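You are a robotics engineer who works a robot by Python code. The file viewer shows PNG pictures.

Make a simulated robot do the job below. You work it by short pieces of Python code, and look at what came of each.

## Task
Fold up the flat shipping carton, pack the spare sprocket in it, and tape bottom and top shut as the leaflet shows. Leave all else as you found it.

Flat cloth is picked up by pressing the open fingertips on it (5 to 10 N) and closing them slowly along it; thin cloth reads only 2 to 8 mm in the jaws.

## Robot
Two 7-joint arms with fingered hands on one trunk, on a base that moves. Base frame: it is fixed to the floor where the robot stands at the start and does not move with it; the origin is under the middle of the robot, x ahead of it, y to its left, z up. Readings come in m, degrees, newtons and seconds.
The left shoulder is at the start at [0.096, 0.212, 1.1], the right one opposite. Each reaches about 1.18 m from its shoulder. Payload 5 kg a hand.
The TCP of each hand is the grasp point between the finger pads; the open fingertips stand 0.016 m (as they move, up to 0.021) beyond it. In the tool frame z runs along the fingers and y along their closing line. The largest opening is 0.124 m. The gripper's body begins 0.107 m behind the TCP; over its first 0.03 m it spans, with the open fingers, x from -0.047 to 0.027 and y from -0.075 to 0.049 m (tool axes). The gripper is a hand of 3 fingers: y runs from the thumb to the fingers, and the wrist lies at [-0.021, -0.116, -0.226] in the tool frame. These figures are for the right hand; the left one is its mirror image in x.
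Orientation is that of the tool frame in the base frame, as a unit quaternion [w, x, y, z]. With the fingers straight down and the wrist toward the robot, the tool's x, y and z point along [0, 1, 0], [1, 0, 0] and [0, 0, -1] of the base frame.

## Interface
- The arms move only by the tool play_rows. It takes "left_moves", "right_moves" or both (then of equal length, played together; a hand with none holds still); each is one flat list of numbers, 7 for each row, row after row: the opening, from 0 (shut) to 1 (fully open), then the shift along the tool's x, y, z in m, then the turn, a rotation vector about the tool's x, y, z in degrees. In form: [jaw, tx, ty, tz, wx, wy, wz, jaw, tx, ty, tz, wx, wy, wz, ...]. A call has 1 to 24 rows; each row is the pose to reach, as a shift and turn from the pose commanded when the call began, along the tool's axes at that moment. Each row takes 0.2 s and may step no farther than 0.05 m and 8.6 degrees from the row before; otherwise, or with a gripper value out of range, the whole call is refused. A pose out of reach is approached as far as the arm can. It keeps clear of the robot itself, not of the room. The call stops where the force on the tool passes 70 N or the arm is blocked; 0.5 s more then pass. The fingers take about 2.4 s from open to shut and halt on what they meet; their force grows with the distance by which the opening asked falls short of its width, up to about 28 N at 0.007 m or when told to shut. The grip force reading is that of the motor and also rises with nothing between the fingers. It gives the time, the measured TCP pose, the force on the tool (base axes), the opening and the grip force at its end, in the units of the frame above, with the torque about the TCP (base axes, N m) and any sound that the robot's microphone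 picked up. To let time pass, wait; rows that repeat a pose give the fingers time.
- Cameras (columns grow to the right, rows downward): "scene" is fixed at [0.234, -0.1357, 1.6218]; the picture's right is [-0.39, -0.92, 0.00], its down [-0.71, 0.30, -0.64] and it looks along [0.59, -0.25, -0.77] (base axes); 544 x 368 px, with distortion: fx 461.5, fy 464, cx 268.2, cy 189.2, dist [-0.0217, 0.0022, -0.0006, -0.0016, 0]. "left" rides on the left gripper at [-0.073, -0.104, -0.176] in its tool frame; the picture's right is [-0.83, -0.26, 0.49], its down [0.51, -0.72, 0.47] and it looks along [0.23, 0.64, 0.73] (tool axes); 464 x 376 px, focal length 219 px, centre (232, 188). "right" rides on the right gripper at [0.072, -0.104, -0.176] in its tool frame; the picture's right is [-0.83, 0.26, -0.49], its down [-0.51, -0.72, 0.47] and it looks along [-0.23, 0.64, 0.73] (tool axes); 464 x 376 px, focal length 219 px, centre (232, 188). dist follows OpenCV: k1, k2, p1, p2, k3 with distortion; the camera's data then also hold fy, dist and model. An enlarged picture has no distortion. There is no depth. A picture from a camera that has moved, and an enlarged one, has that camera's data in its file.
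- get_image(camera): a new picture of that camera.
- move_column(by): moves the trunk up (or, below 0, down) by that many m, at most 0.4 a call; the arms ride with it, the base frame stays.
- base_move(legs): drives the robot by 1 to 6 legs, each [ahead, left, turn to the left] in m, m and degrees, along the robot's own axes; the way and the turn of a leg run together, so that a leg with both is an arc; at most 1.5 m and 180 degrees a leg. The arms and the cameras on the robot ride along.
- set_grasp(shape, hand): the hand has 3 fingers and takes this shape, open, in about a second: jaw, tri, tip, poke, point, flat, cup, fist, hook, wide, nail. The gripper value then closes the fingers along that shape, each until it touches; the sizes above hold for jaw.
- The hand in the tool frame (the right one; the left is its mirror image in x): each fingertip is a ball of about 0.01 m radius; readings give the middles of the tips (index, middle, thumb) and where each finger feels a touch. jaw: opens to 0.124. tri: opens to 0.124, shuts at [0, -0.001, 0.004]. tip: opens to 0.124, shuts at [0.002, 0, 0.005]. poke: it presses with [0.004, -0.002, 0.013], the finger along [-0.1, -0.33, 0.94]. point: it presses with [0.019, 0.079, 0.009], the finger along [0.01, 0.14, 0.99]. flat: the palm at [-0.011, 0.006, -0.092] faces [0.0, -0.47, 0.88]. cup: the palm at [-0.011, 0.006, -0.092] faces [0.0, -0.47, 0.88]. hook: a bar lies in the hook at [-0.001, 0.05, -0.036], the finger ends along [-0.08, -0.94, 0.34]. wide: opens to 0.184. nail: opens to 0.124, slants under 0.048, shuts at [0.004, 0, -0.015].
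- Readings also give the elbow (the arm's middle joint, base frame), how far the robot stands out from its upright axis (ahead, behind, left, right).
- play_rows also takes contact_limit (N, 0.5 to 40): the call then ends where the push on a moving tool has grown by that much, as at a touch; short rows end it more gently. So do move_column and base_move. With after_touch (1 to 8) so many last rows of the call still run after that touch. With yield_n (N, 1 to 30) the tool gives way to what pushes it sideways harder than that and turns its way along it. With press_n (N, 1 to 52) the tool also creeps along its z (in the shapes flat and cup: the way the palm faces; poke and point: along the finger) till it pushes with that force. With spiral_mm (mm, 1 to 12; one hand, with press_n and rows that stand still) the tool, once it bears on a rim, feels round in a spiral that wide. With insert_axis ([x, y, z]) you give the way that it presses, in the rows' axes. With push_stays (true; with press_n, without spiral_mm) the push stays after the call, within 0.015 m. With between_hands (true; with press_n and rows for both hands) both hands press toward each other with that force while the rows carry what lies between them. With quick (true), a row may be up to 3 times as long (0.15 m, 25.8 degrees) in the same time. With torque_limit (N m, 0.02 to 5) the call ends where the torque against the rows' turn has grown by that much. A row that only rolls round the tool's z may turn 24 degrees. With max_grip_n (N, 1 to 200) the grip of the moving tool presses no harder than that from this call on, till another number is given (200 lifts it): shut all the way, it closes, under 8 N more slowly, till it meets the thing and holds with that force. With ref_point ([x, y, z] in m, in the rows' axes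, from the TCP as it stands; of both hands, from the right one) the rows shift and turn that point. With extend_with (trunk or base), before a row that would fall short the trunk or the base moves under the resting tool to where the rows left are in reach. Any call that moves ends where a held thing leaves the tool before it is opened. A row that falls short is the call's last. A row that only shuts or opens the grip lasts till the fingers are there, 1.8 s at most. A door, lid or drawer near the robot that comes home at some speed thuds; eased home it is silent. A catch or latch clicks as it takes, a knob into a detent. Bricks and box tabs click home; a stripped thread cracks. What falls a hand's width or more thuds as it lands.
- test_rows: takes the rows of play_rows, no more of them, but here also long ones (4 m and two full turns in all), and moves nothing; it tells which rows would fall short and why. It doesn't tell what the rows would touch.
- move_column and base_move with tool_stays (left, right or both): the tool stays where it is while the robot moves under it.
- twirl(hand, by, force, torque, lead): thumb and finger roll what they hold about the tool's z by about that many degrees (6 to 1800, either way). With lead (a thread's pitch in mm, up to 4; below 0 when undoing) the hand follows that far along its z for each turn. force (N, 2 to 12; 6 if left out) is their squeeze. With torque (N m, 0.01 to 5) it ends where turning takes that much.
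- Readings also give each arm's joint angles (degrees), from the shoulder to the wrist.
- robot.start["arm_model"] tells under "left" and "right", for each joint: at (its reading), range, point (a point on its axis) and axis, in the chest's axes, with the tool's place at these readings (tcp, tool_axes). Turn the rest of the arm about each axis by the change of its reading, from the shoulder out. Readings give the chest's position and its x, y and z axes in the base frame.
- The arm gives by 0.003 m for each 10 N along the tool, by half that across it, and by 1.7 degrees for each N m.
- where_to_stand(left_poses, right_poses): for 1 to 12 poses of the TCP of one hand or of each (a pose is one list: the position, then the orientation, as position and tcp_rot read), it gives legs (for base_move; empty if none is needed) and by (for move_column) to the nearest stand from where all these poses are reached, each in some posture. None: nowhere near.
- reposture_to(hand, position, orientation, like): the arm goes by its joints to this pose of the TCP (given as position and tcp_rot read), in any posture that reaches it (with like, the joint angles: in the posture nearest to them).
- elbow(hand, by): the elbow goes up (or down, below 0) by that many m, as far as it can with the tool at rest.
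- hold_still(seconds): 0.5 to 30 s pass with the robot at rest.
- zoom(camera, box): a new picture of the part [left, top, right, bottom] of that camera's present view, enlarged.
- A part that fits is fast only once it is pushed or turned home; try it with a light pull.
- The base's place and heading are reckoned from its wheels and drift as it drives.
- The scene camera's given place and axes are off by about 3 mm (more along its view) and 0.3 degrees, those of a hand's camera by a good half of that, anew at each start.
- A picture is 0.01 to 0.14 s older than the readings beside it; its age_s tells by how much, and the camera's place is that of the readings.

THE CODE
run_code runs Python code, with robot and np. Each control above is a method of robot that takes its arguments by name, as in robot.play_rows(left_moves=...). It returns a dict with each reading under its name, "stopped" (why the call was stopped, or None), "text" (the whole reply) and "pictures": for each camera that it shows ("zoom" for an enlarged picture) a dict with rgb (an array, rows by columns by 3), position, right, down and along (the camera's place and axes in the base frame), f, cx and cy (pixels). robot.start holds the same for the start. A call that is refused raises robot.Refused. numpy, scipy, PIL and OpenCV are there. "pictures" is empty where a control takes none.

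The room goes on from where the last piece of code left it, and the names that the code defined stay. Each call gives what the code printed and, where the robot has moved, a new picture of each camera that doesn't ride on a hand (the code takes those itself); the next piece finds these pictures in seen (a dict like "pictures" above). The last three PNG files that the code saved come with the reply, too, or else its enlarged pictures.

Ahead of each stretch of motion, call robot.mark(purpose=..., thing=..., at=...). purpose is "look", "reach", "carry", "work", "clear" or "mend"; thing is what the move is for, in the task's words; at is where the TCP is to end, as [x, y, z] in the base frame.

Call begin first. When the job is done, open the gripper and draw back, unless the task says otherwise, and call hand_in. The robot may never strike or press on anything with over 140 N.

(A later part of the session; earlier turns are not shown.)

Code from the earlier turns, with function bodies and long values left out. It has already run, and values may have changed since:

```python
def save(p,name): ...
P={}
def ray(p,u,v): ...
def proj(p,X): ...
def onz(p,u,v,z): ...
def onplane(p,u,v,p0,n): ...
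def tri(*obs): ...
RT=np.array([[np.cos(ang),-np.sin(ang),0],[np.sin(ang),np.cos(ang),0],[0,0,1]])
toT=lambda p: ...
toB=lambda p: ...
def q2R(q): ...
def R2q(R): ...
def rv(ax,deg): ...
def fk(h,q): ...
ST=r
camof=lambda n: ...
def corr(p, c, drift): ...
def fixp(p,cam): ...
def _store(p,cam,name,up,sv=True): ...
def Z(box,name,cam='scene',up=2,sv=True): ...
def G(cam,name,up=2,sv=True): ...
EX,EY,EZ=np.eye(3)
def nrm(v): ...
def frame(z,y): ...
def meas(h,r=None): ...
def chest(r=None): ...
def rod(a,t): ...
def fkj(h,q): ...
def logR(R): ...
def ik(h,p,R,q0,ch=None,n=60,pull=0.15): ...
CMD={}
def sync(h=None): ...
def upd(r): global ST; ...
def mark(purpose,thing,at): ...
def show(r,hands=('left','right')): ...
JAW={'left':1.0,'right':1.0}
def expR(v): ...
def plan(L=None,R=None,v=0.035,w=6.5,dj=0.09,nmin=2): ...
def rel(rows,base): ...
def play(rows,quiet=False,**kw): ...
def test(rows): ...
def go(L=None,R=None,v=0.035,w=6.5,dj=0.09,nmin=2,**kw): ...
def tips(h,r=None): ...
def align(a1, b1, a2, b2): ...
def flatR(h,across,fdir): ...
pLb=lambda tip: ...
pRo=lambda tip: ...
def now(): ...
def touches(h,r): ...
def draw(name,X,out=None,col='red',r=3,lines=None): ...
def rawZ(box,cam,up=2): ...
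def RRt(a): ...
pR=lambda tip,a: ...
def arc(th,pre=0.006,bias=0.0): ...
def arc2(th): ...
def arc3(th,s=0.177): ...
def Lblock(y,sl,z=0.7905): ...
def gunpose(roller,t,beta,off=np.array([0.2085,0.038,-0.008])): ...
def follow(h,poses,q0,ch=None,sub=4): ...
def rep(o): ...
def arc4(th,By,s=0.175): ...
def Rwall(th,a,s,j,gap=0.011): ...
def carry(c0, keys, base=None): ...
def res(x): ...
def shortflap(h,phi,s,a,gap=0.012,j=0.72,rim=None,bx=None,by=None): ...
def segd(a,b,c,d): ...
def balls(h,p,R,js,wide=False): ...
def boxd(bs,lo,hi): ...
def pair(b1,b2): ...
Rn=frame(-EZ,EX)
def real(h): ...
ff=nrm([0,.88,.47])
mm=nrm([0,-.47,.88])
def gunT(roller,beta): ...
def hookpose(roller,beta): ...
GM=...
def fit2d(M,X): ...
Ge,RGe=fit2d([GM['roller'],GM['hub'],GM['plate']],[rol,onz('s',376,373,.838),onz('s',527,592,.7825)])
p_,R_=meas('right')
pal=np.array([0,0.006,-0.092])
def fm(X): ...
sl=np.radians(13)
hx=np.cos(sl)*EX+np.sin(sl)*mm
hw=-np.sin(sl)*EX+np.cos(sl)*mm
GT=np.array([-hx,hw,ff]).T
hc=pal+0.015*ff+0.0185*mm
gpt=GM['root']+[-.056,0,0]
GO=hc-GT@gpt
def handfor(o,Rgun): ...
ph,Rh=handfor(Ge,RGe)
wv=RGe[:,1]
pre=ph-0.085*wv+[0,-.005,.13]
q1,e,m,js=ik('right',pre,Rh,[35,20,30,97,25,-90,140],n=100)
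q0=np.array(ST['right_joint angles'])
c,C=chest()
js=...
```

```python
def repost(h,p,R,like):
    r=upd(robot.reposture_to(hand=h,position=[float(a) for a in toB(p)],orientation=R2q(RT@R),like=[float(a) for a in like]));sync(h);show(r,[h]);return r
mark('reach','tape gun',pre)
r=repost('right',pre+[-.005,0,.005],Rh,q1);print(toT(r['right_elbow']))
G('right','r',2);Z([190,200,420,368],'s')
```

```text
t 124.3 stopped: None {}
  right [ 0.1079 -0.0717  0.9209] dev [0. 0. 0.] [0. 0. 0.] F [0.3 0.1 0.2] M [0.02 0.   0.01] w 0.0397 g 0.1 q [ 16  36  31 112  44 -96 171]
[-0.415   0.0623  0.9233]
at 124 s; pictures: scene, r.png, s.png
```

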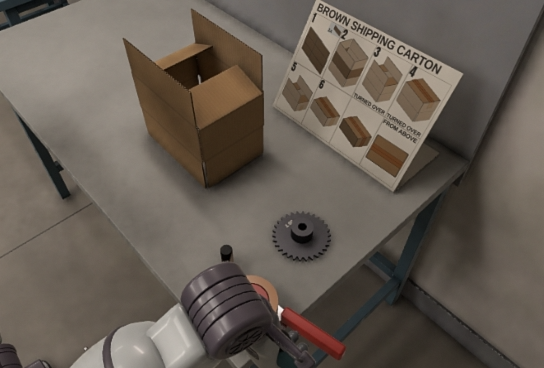

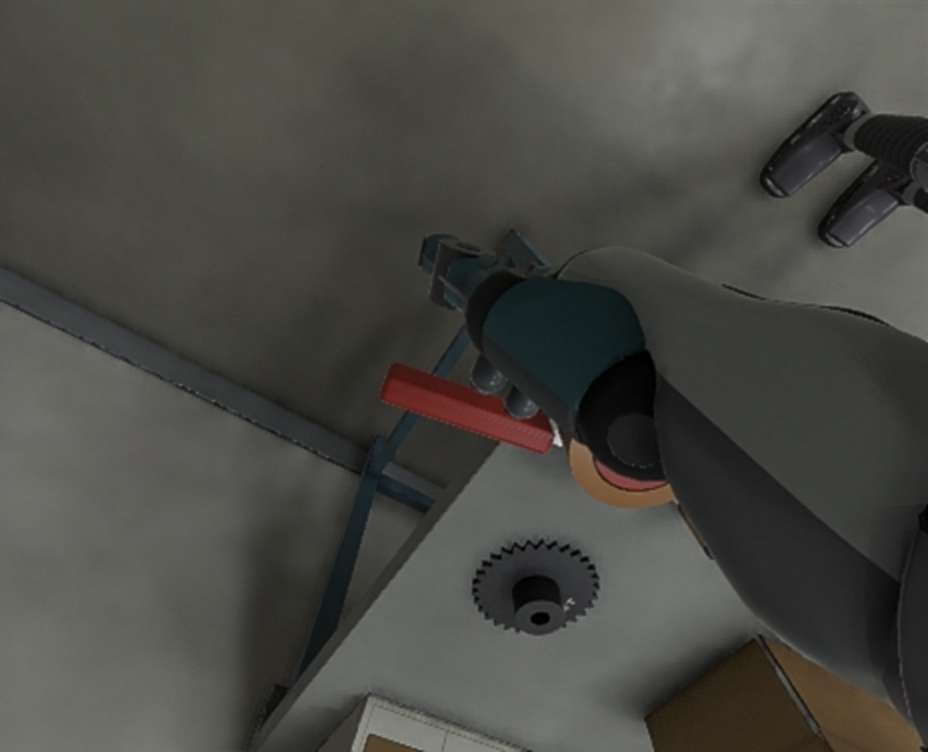

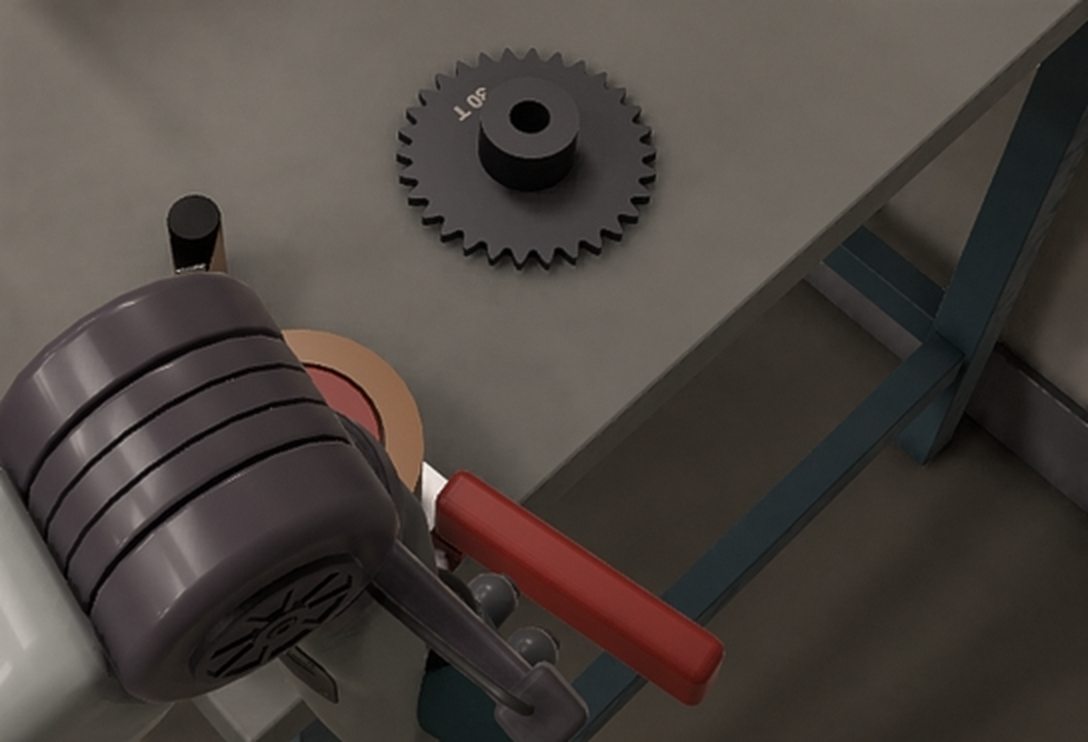

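```python
for uv in[(462,472),(722,643),(437,497),(703,680)]: X=onz('s',*uv,.823);print(X,RGe.T@(X-Ge))
for uv in[(384,398),(548,452),(396,365)]: X=onz('r',*uv,.823);print(X,RGe.T@(X-Ge))
print(GM['root'])
rows=plan(R=[(ph-.083*wv+[0,-.004,.02],Rh),(ph-.06*wv+[0,-.002,0],Rh),(ph-.012*wv,Rh)],v=.022);test(rows)
```

```text
[0.1288 0.01   0.823 ] [-0.1663 -0.0248 -0.0135]
[ 0.154  -0.1128  0.823 ] [-0.2917 -0.0235 -0.0135]
[0.1133 0.0089 0.823 ] [-0.1644 -0.0402 -0.0135]
[ 0.1373 -0.1176  0.823 ] [-0.2932 -0.0408 -0.0135]
[ 0.1488 -0.1146  0.823 ] [-0.2924 -0.029  -0.0135]
[0.1243 0.0096 0.823 ] [-0.1658 -0.0292 -0.0135]
[ 0.1222 -0.1194  0.823 ] [-0.292  -0.056  -0.0135]
[-0.1656 -0.0336  0.0005]
test 11 rows: every row is in reach
right fingertips at the last pose, as now bent (base frame): [[0.516, -0.357, 0.759], [0.543, -0.354, 0.751], [0.457, -0.338, 0.757]]
at 124 s; pictures: scene
```

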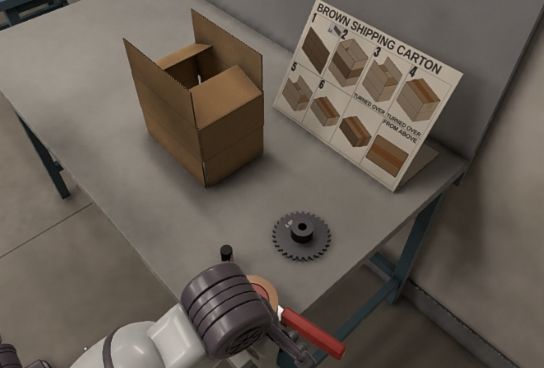

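```python
mark('reach','tape gun',ph)
r=play(rows);print(touches('right',r),toT(r['right_elbow']))
G('right','r',2);Z([220,250,380,368],'s')
```

```text
t 126.9 stopped: None {"right joints allow a turn about the tool's z of": [70.0, -260.0]}
  right [ 0.1851 -0.0462  0.7857] dev [ 0.8  4.4 -0.3] [-0.   0.1 -0.1] F [ 0.1 -0.  -0.3] M [0.02 0.   0.  ] w 0.0397 g 0.0 q [ 27  19  29  97  25 -89 156]
[] [-0.3284  0.1851  0.8631]
at 127 s; pictures: scene, r.png, s.png
```

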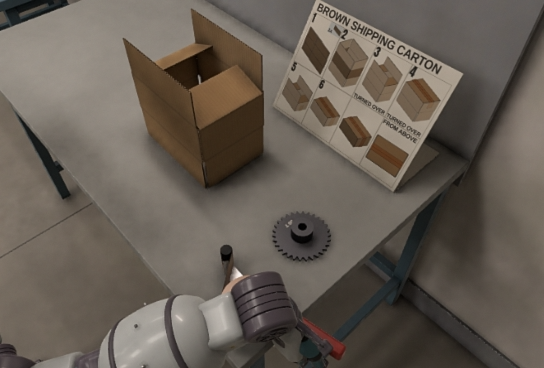

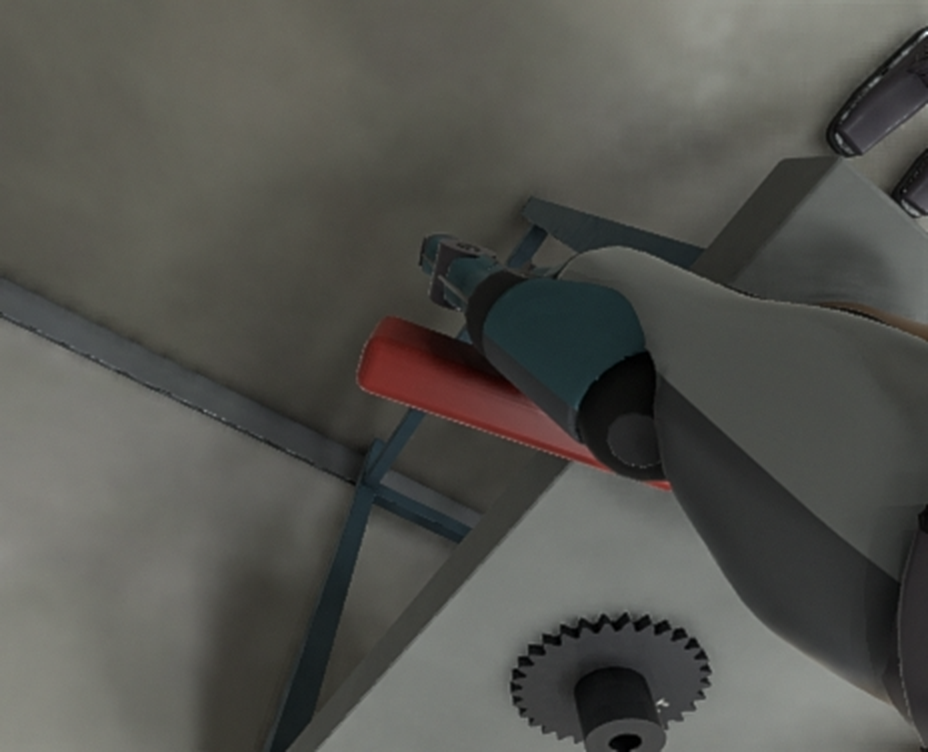

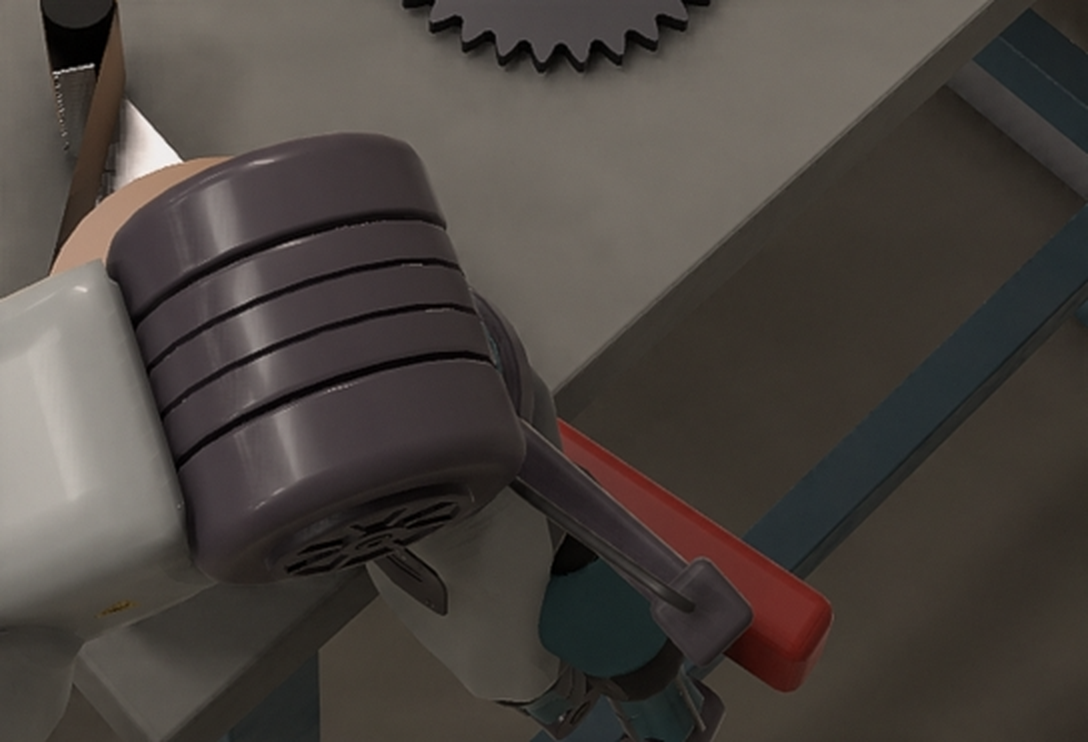

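```python
sync('right')
r=go(R=[(ph+0.001*wv,Rh)],v=.003,contact_limit=1.5);print(touches('right',r))
Z([220,230,380,368],'s0',sv=False)
r=play({'right':[(CMD['right'][0],CMD['right'][1],0.0)]*3});print(r['right_fingertips'],r.get('right_touch'))
p_,R_=meas('right');print([fm(t) for t in tips('right')],[None if t is None else fm(np.array(t)) for t in touches('right',r)])
G('right','r',2);Z([200,230,380,368],'s')
```

```text
t 128.6 stopped: None {'right_touch': [None, None, [0.0342, -0.0024, -0.0754]], "right joints allow a turn about the tool's z of": [70.0, -270.0]}
  right [ 0.1964 -0.0491  0.7856] dev [-0.7 -1.1 -0.4] [-0.1 -0.  -0.1] F [-0.1 -0.2 -0.8] M [-0.02 -0.   -0.01] w 0.0397 g 0.1 q [ 29  19  29  95  24 -89 156]
[None, None, [0.1298, -0.0809, 0.8233]]
t 130.3 stopped: None {'left_mean force': [-0.12, 0.06, -0.13], 'right_mean force': [0.13, -0.04, -0.04], 'right_touch': [[0.0129, 0.0152, -0.0473], [-0.011, 0.0077, -0.0621], [0.0293, -0.0049, -0.0777]], "right joints allow a turn about the tool's z of": [70.0, -270.0]}
  right [ 0.1968 -0.0494  0.7856] dev [-0.3 -1.3 -0.4] [-0.1 -0.1 -0.1] F [-0.1 -0.1  0.8] M [-0.04 -0.1   0.  ] w 0.0128 g 27.7 q [ 29  19  29  95  24 -88 156]
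[[0.0115, 0.0141, -0.0398], [-0.0135, 0.0038, -0.0554], [0.0622, 0.0586, -0.0517]] [[0.0129, 0.0152, -0.0473], [-0.011, 0.0077, -0.0621], [0.0293, -0.0049, -0.0777]]
[array([0.0115, 0.0317, 0.0422]), array([-0.0135,  0.0153,  0.0333]), array([0.0622, 0.0654, 0.0108])] [array([0.0129, 0.0292, 0.0351]), array([-0.011 ,  0.0156,  0.0255]), array([ 0.0293, -0.0028,  0.0177])]
at 130 s; pictures: scene, r.png, s.png
```

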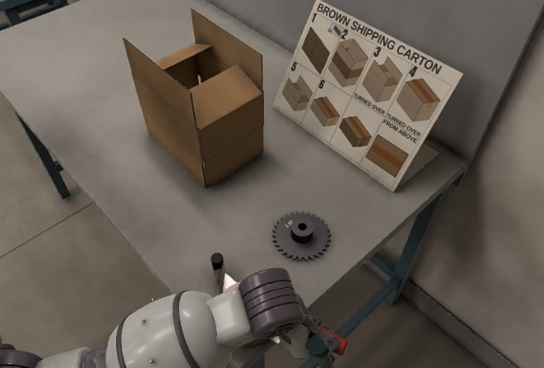

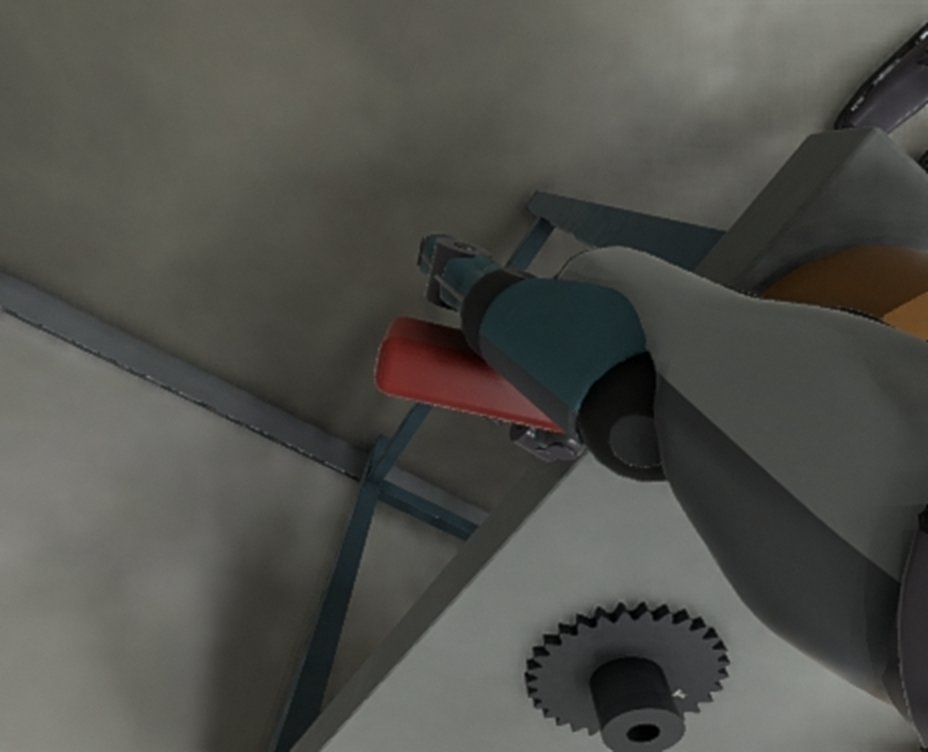

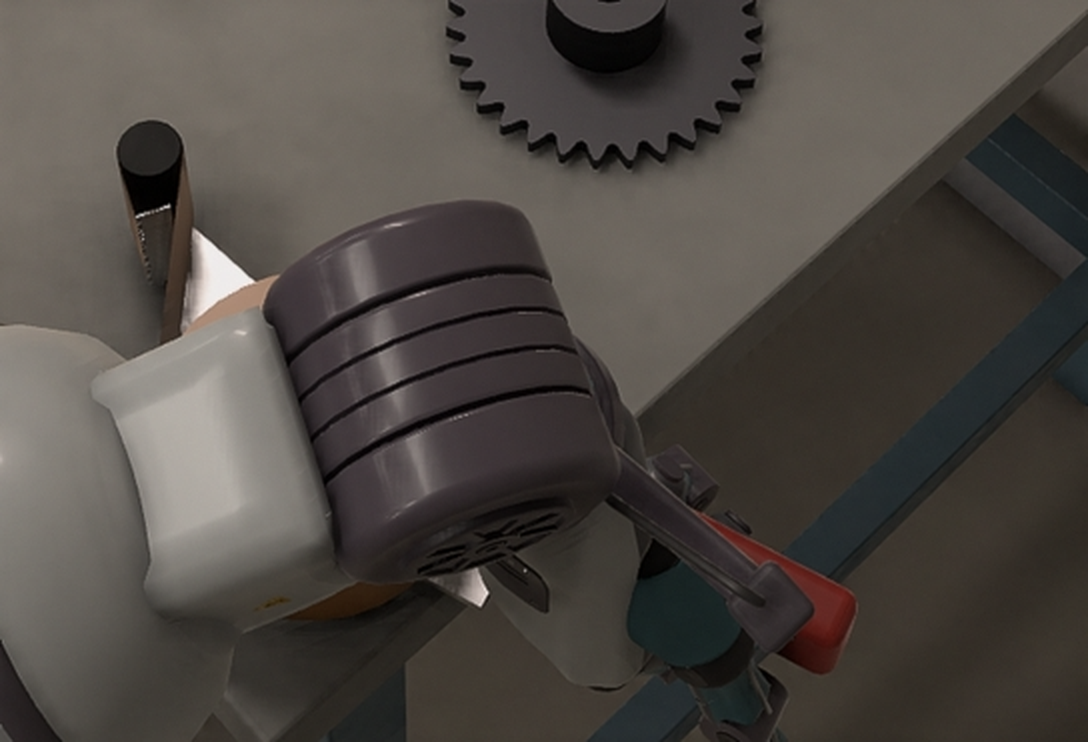

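```python
P['sA']=P['s'];P['rA']=P['r'];poseA=meas('right')
rolA=onz('sA',150,149,.836);endA=onz('sA',856,596,.823);print(rolA,endA,onz('sA',483,606,.7825))
mark('carry','tape gun',CMD['right'][0]+[0,0,.04])
r=go(R=[(CMD['right'][0]+[0,0,.04],)],v=.01);p_,R_=meas('right');print([fm(t) for t in tips('right')],[None if t is None else fm(np.array(t)) for t in touches('right',r)])
G('right','r',2);Z([190,200,380,368],'s');d=p_-poseA[0];draw('s',[rolA+d,endA+d],r=6)
```

```text
[0.0954 0.175  0.836 ] [ 0.1641 -0.1099  0.823 ] [ 0.0829 -0.0179  0.7825]
t 132.2 stopped: None {'right_touch': [[0.0138, 0.0058, -0.0551], [-0.0117, 0.0021, -0.0687], [0.025, -0.0142, -0.0863]], "right joints allow a turn about the tool's z of": [60.0, -260.0]}
  right [ 0.1963 -0.0496  0.8261] dev [-0.8 -1.6  0.1] [ 0.2 -0.3  0.2] F [-0.6  0.7 -4.1] M [-0.42 -0.56  0.  ] w 0.0052 g 28.5 q [ 30  20  29  98  25 -93 157]
[array([0.0098, 0.017 , 0.04  ]), array([-0.0153,  0.0082,  0.0302]), array([0.0622, 0.0656, 0.0107])] [array([0.0138, 0.0172, 0.0327]), array([-0.0117,  0.0076,  0.0223]), array([ 0.025 , -0.0151,  0.0146])]
at 132 s; pictures: scene, r.png, s.png
```

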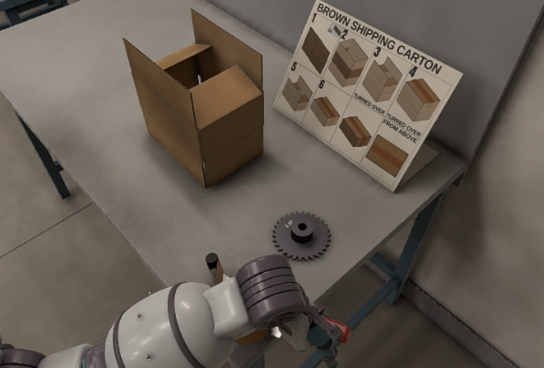

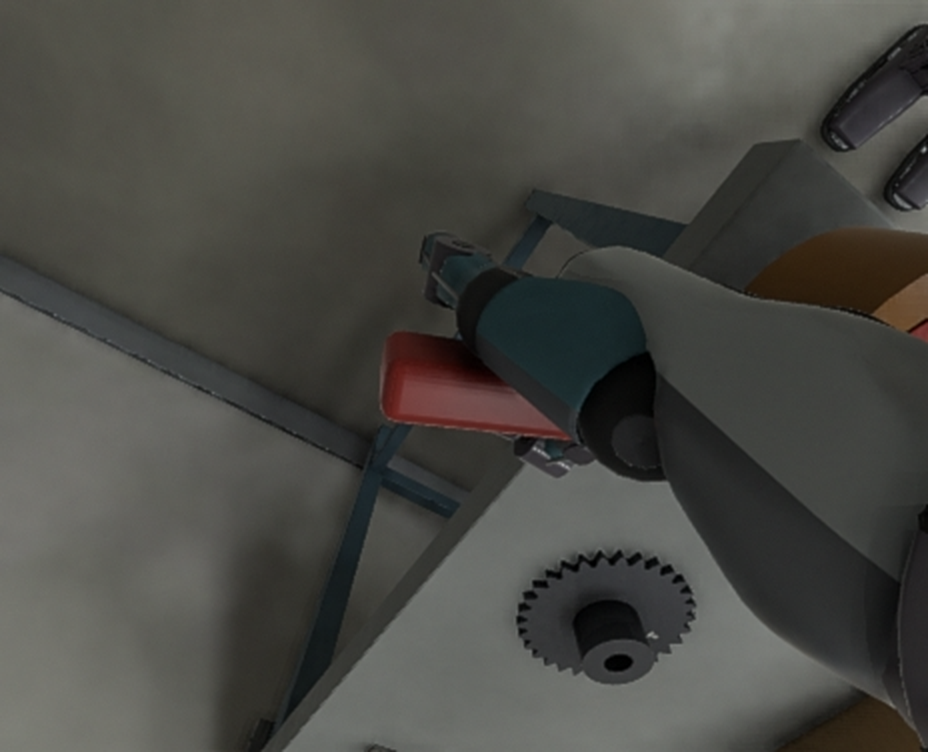

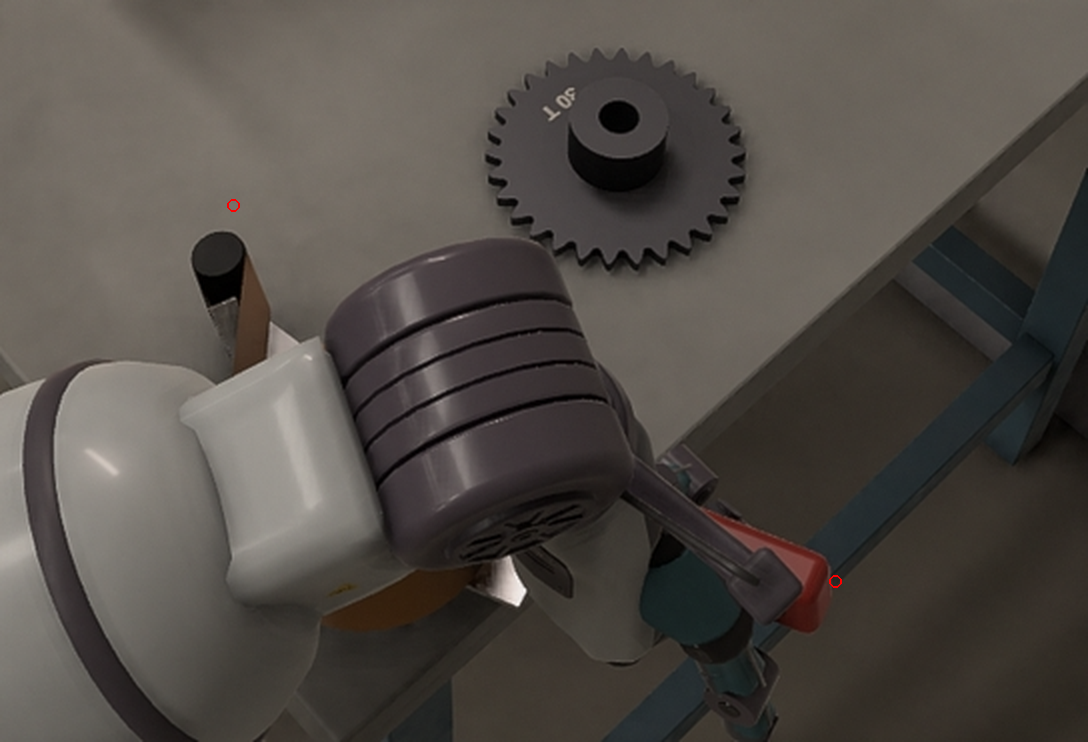

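```python
ax=nrm(np.r_[(rolA-endA)[:2],0]); a_=np.arctan2(ax[1],ax[0])-np.arctan2(-0.0235*-1,0.2917)*-1
u_=np.array([np.cos(a_),np.sin(a_),0]);RA=np.array([u_,np.cross(u_,EZ),-EZ]).T;print(u_,RA.T@(endA-rolA))
GT=poseA[1].T@RA;GO=poseA[1].T@(np.r_[rolA[:2],.8095]-poseA[0])
Rw=gunT(0,-5);o0=CMD['right'][0]+CMD['right'][1]@GO;R0=CMD['right'][1]@GT;lg=logR(Rw@R0.T);print(o0,np.degrees(lg))
ps=[handfor(o,expR(lg*f)@R0) for o,f in(([.10,.175,.875],.15),([.15,.19,.905],.5),([.24,.23,.925],.85),([.3075,.27,.93],1))]
o=follow('right',[CMD['right']]+ps,ST['right_joint angles']);rep(o)
rows=plan(R=ps,v=.03,w=6);test(rows)
```

```text
[-0.3115  0.9502  0.    ] [-0.2921 -0.0235  0.013 ]
[0.0954 0.1762 0.8503] [-51.8901 -78.8682  51.8794]
     [ 43.   3.  47.  99.   4. -99. 135.] err 0.000 m 16 elb [-0.2   0.3   0.87] wr [ 0.05 -0.02  1.03]
     [ 41.   6.  42. 104.  13. -93. 132.] err 0.000 m 22 elb [-0.22  0.28  0.87] wr [ 0.04 -0.    1.07]
     [ 35.  12.  30. 112.  33. -70. 121.] err 0.000 m 32 elb [-0.27  0.24  0.86] wr [0.04 0.05 1.12]
     [ 32.  19.  16. 112.  56. -42.  95.] err 0.000 m 32 elb [-0.29  0.19  0.87] wr [0.08 0.11 1.11]
     [ 35.  25.   4. 107.  74. -28.  74.] err 0.000 m 36 elb [-0.27  0.15  0.89] wr [0.12 0.15 1.1 ]
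test 20 rows: every row is in reach
right fingertips at the last pose, as now bent (base frame): [[0.84, -0.413, 1.168], [0.838, -0.405, 1.141], [0.81, -0.476, 1.203]]
at 132 s; pictures: scene
```

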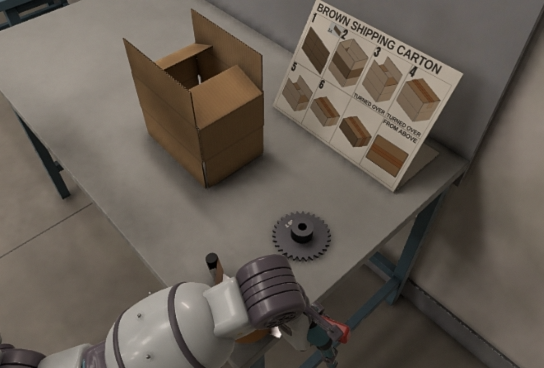

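```python
mark('carry','tape gun',ps[-1][0])
r=play(rows);p_,R_=meas('right');print([fm(t) for t in tips('right')],[None if t is None else fm(np.array(t)) for t in touches('right',r)],toT(r['right_elbow']))
G('right','r',2);G('left','l',2);G('scene','s',2)
```

```text
t 137.7 stopped: None {'right_touch': [[0.0132, -0.0009, -0.0597], [-0.0124, -0.0009, -0.0715], [0.0262, -0.0107, -0.0845]], "right joints allow a turn about the tool's z of": [160.0, -10.0]}
  right [0.3294 0.2716 1.1778] dev [-2.  -3.3  1.6] [ 0.3  0.1 -0. ] F [ 0.   0.1 -3.8] M [ 0.3  -0.09  0.04] w 0.0031 g 27.9 q [ 34  29   2 108  74 -24  78]
[array([0.0098, 0.009 , 0.0383]), array([-0.0158,  0.0032,  0.0275]), array([0.0639, 0.0656, 0.0104])] [array([0.0132, 0.0091, 0.0317]), array([-0.0124,  0.0036,  0.0213]), array([ 0.0262, -0.0112,  0.0145])] [-0.2777  0.1215  0.9069]
at 138 s; pictures: scene, r.png, l.png, s.png
```

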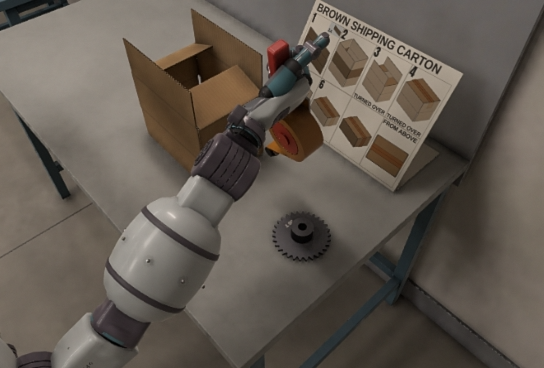

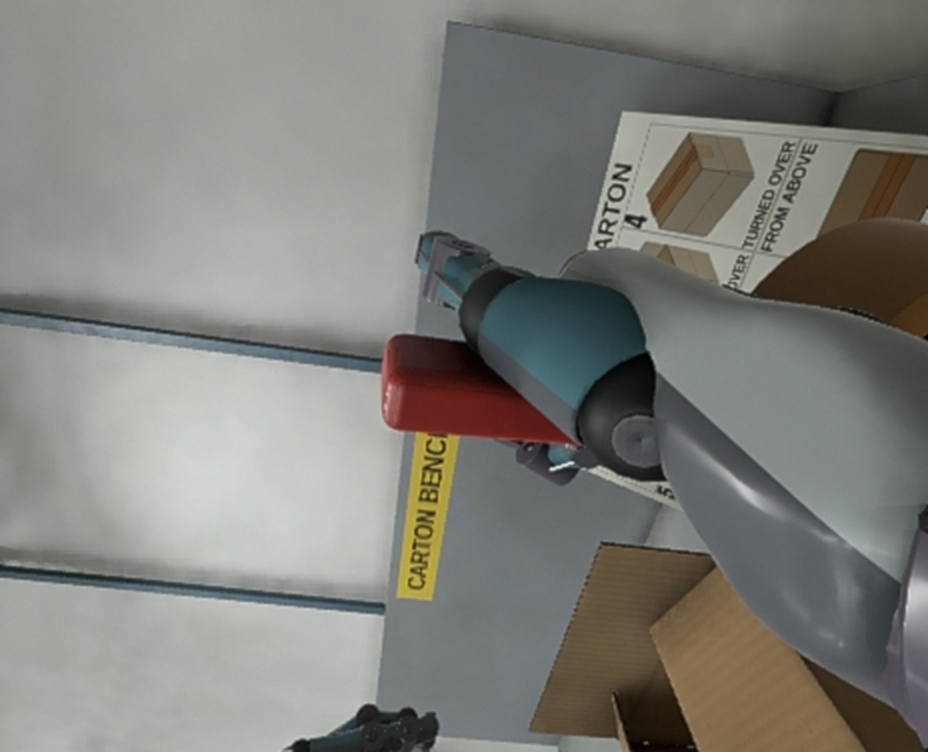

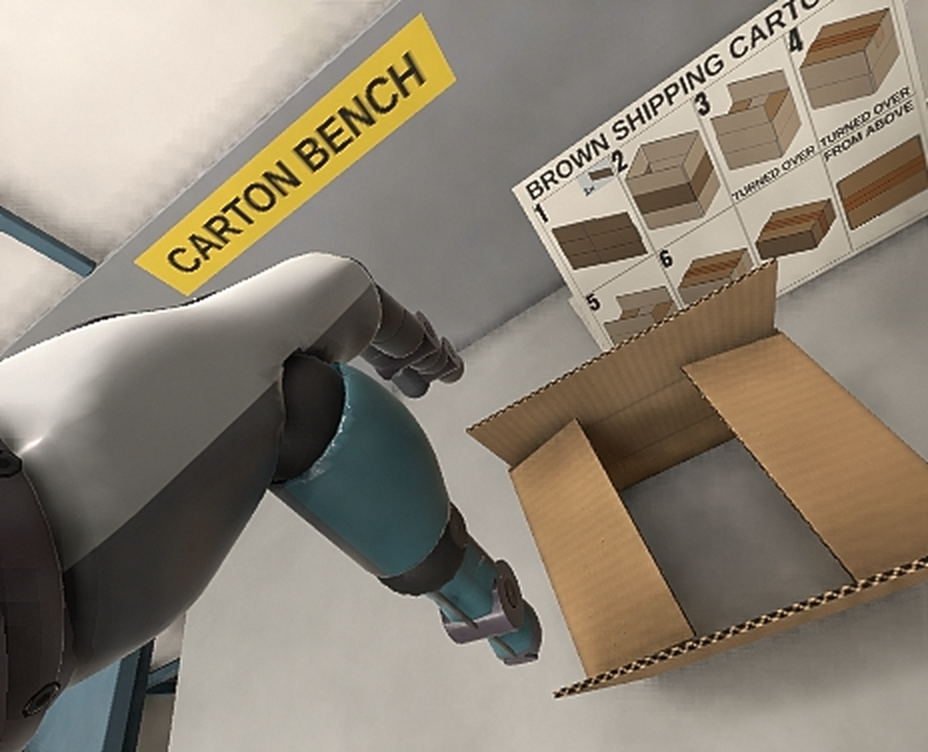

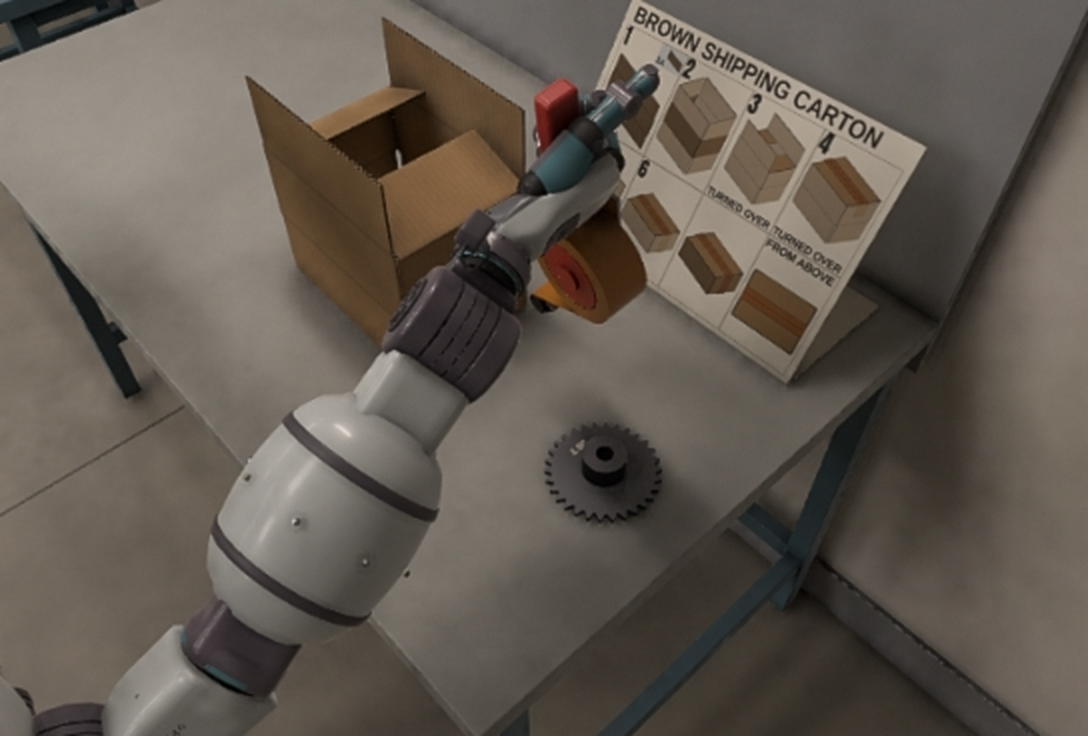

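```python
mark('reach','long flaps of the carton',[.31,.52,1.09])
r=upd(robot.set_grasp(shape='wide',hand='left'));JAW['left']=1.0;sync('left');print(r['left_fingertips'],r['left_width'])
TW=np.array(r['left_fingertips'])
RLh=rv(EX,-25)@Rn;print(RLh[:,2]);print(TW@RLh.T)
```

```text
[[-0.0085, 0.1008, -0.0193], [0.016, 0.1008, -0.0171], [-0.0016, -0.1014, -0.0196]] 0.1823
[ 0.     -0.4226 -0.9063]
[[ 0.1008  0.0005  0.0211]
 [ 0.1008  0.0217  0.0087]
 [-0.1014  0.0068  0.0184]]
at 139 s; pictures: scene
```

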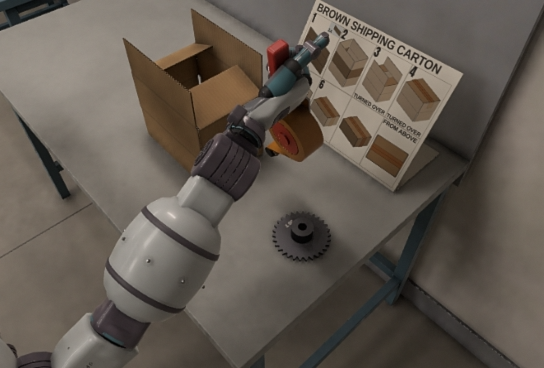

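```python
def tipmodel(j):
    w=0.1823*j;z=np.interp(w,[0,.09,.124,.155,.1823],[.005,.005,.004,-.004,-.018]);y=0.0102+w/2
    return np.array([0.016,y,z+.001]),np.array([-.001,-y,z-.0015])
def Lhold(j,X,Y,z,tilt=22,yaw=0):
    m_,t_=tipmodel(j);R_=rv(EX,-tilt)@Rn;d=R_@(m_-t_);R_=rv(EZ,yaw)@rv(EY,np.degrees(np.arctan2(d[2],d[0])))@R_
    return (np.array([X,Y,z])-R_@(m_+t_)/2,R_,j)
wp=Lhold(1,.3105,.525,1.085);mark('reach','long flaps of the carton',wp[0])
r=go(L=[wp],v=.025,w=5);print(tips('left'))
G('left','l',3);Z([100,0,340,180],'s')
```

```text
t 140.5 stopped: None {'right_touch': [[0.0126, -0.001, -0.0603], [-0.0119, -0.0026, -0.0718], [0.0253, -0.0108, -0.0852]], "left joints allow a turn about the tool's z of": [220.0, -110.0]}
  left [0.3102 0.5122 1.0704] dev [-0.9  1.  -0.5] [ 0.2 -0.  -0. ] F [-0.1 -0.3  0.1] M [ 0.05 -0.01 -0.01] w 0.1838 g 0.1 q [ 76  26 -50 107  37 -82  66]
[[0.41   0.5115 1.0958]
 [0.4119 0.5339 1.0867]
 [0.2051 0.519  1.0847]]
at 141 s; pictures: scene, l.png, s.png
```

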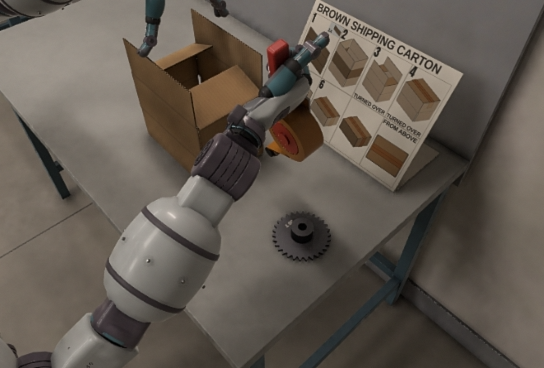

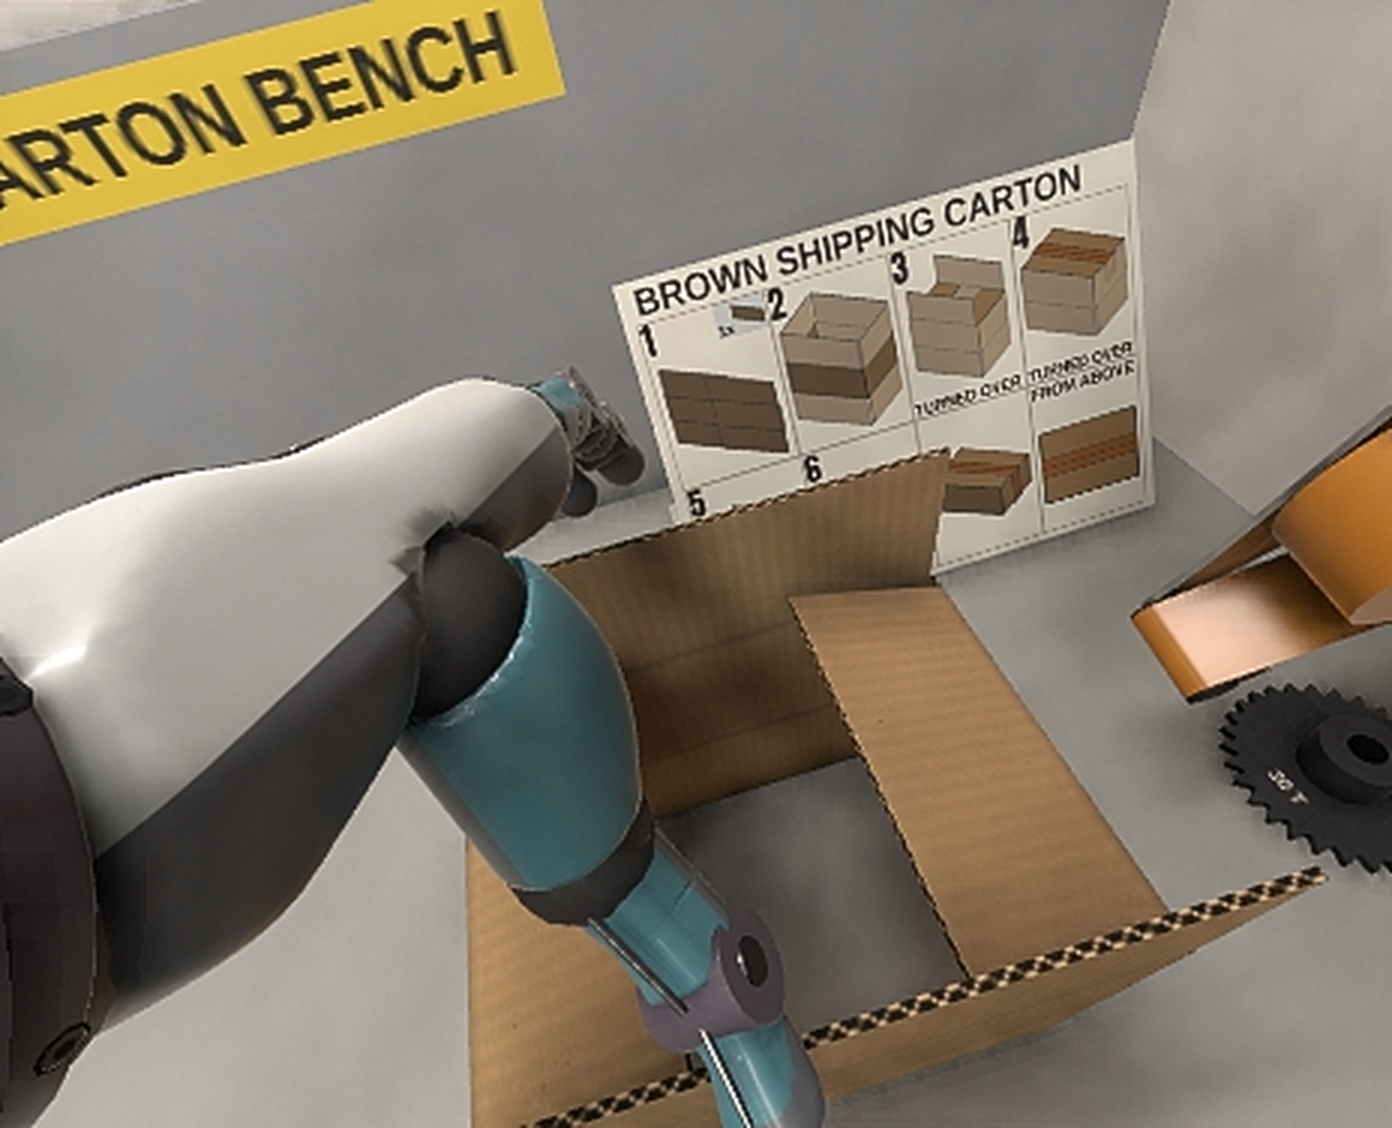

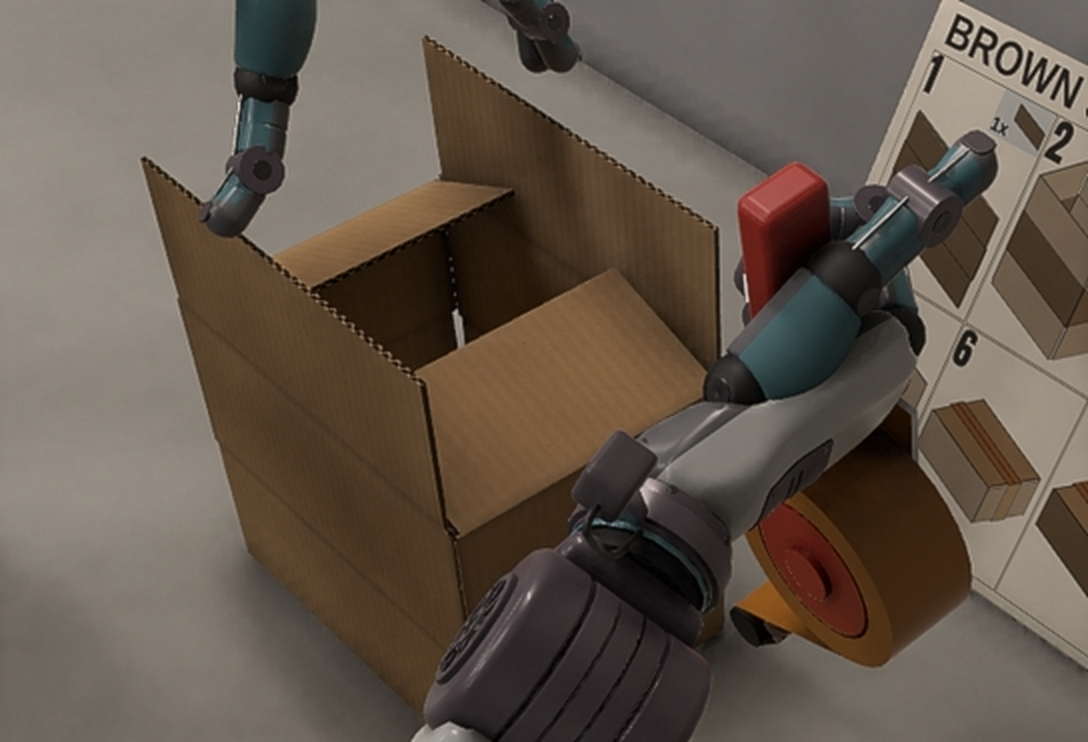

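```python
print([onz('l',u,v,1.059).round(4) for u,v in[(620,543),(946,453),(560,1121),(900,1010),(1322,875)]])
print(tri(('l',946,453),('s',716,227)),tri(('l',1322,875),('s',421,382)),tri(('l',790,599),('s',610,268)))
Z([360,130,464,245],'gl','left');Z([250,30,340,170],'gs',up=3);Z([170,90,464,260],'gr','right')
```

```text
[array([0.4078, 0.5233, 1.059 ]), array([0.4019, 0.3723, 1.059 ]), array([0.2194, 0.5725, 1.059 ]), array([0.2177, 0.4849, 1.059 ]), array([0.215, 0.371, 1.059])]
(array([0.3983, 0.3748, 1.0627]), array([0.0001, 0.0001])) (array([0.2142, 0.3743, 1.0635]), array([0.0003, 0.0003])) (array([0.3906, 0.4533, 1.0033]), array([0.0014, 0.0014]))
at 141 s; pictures: gl.png, gs.png, gr.png
```

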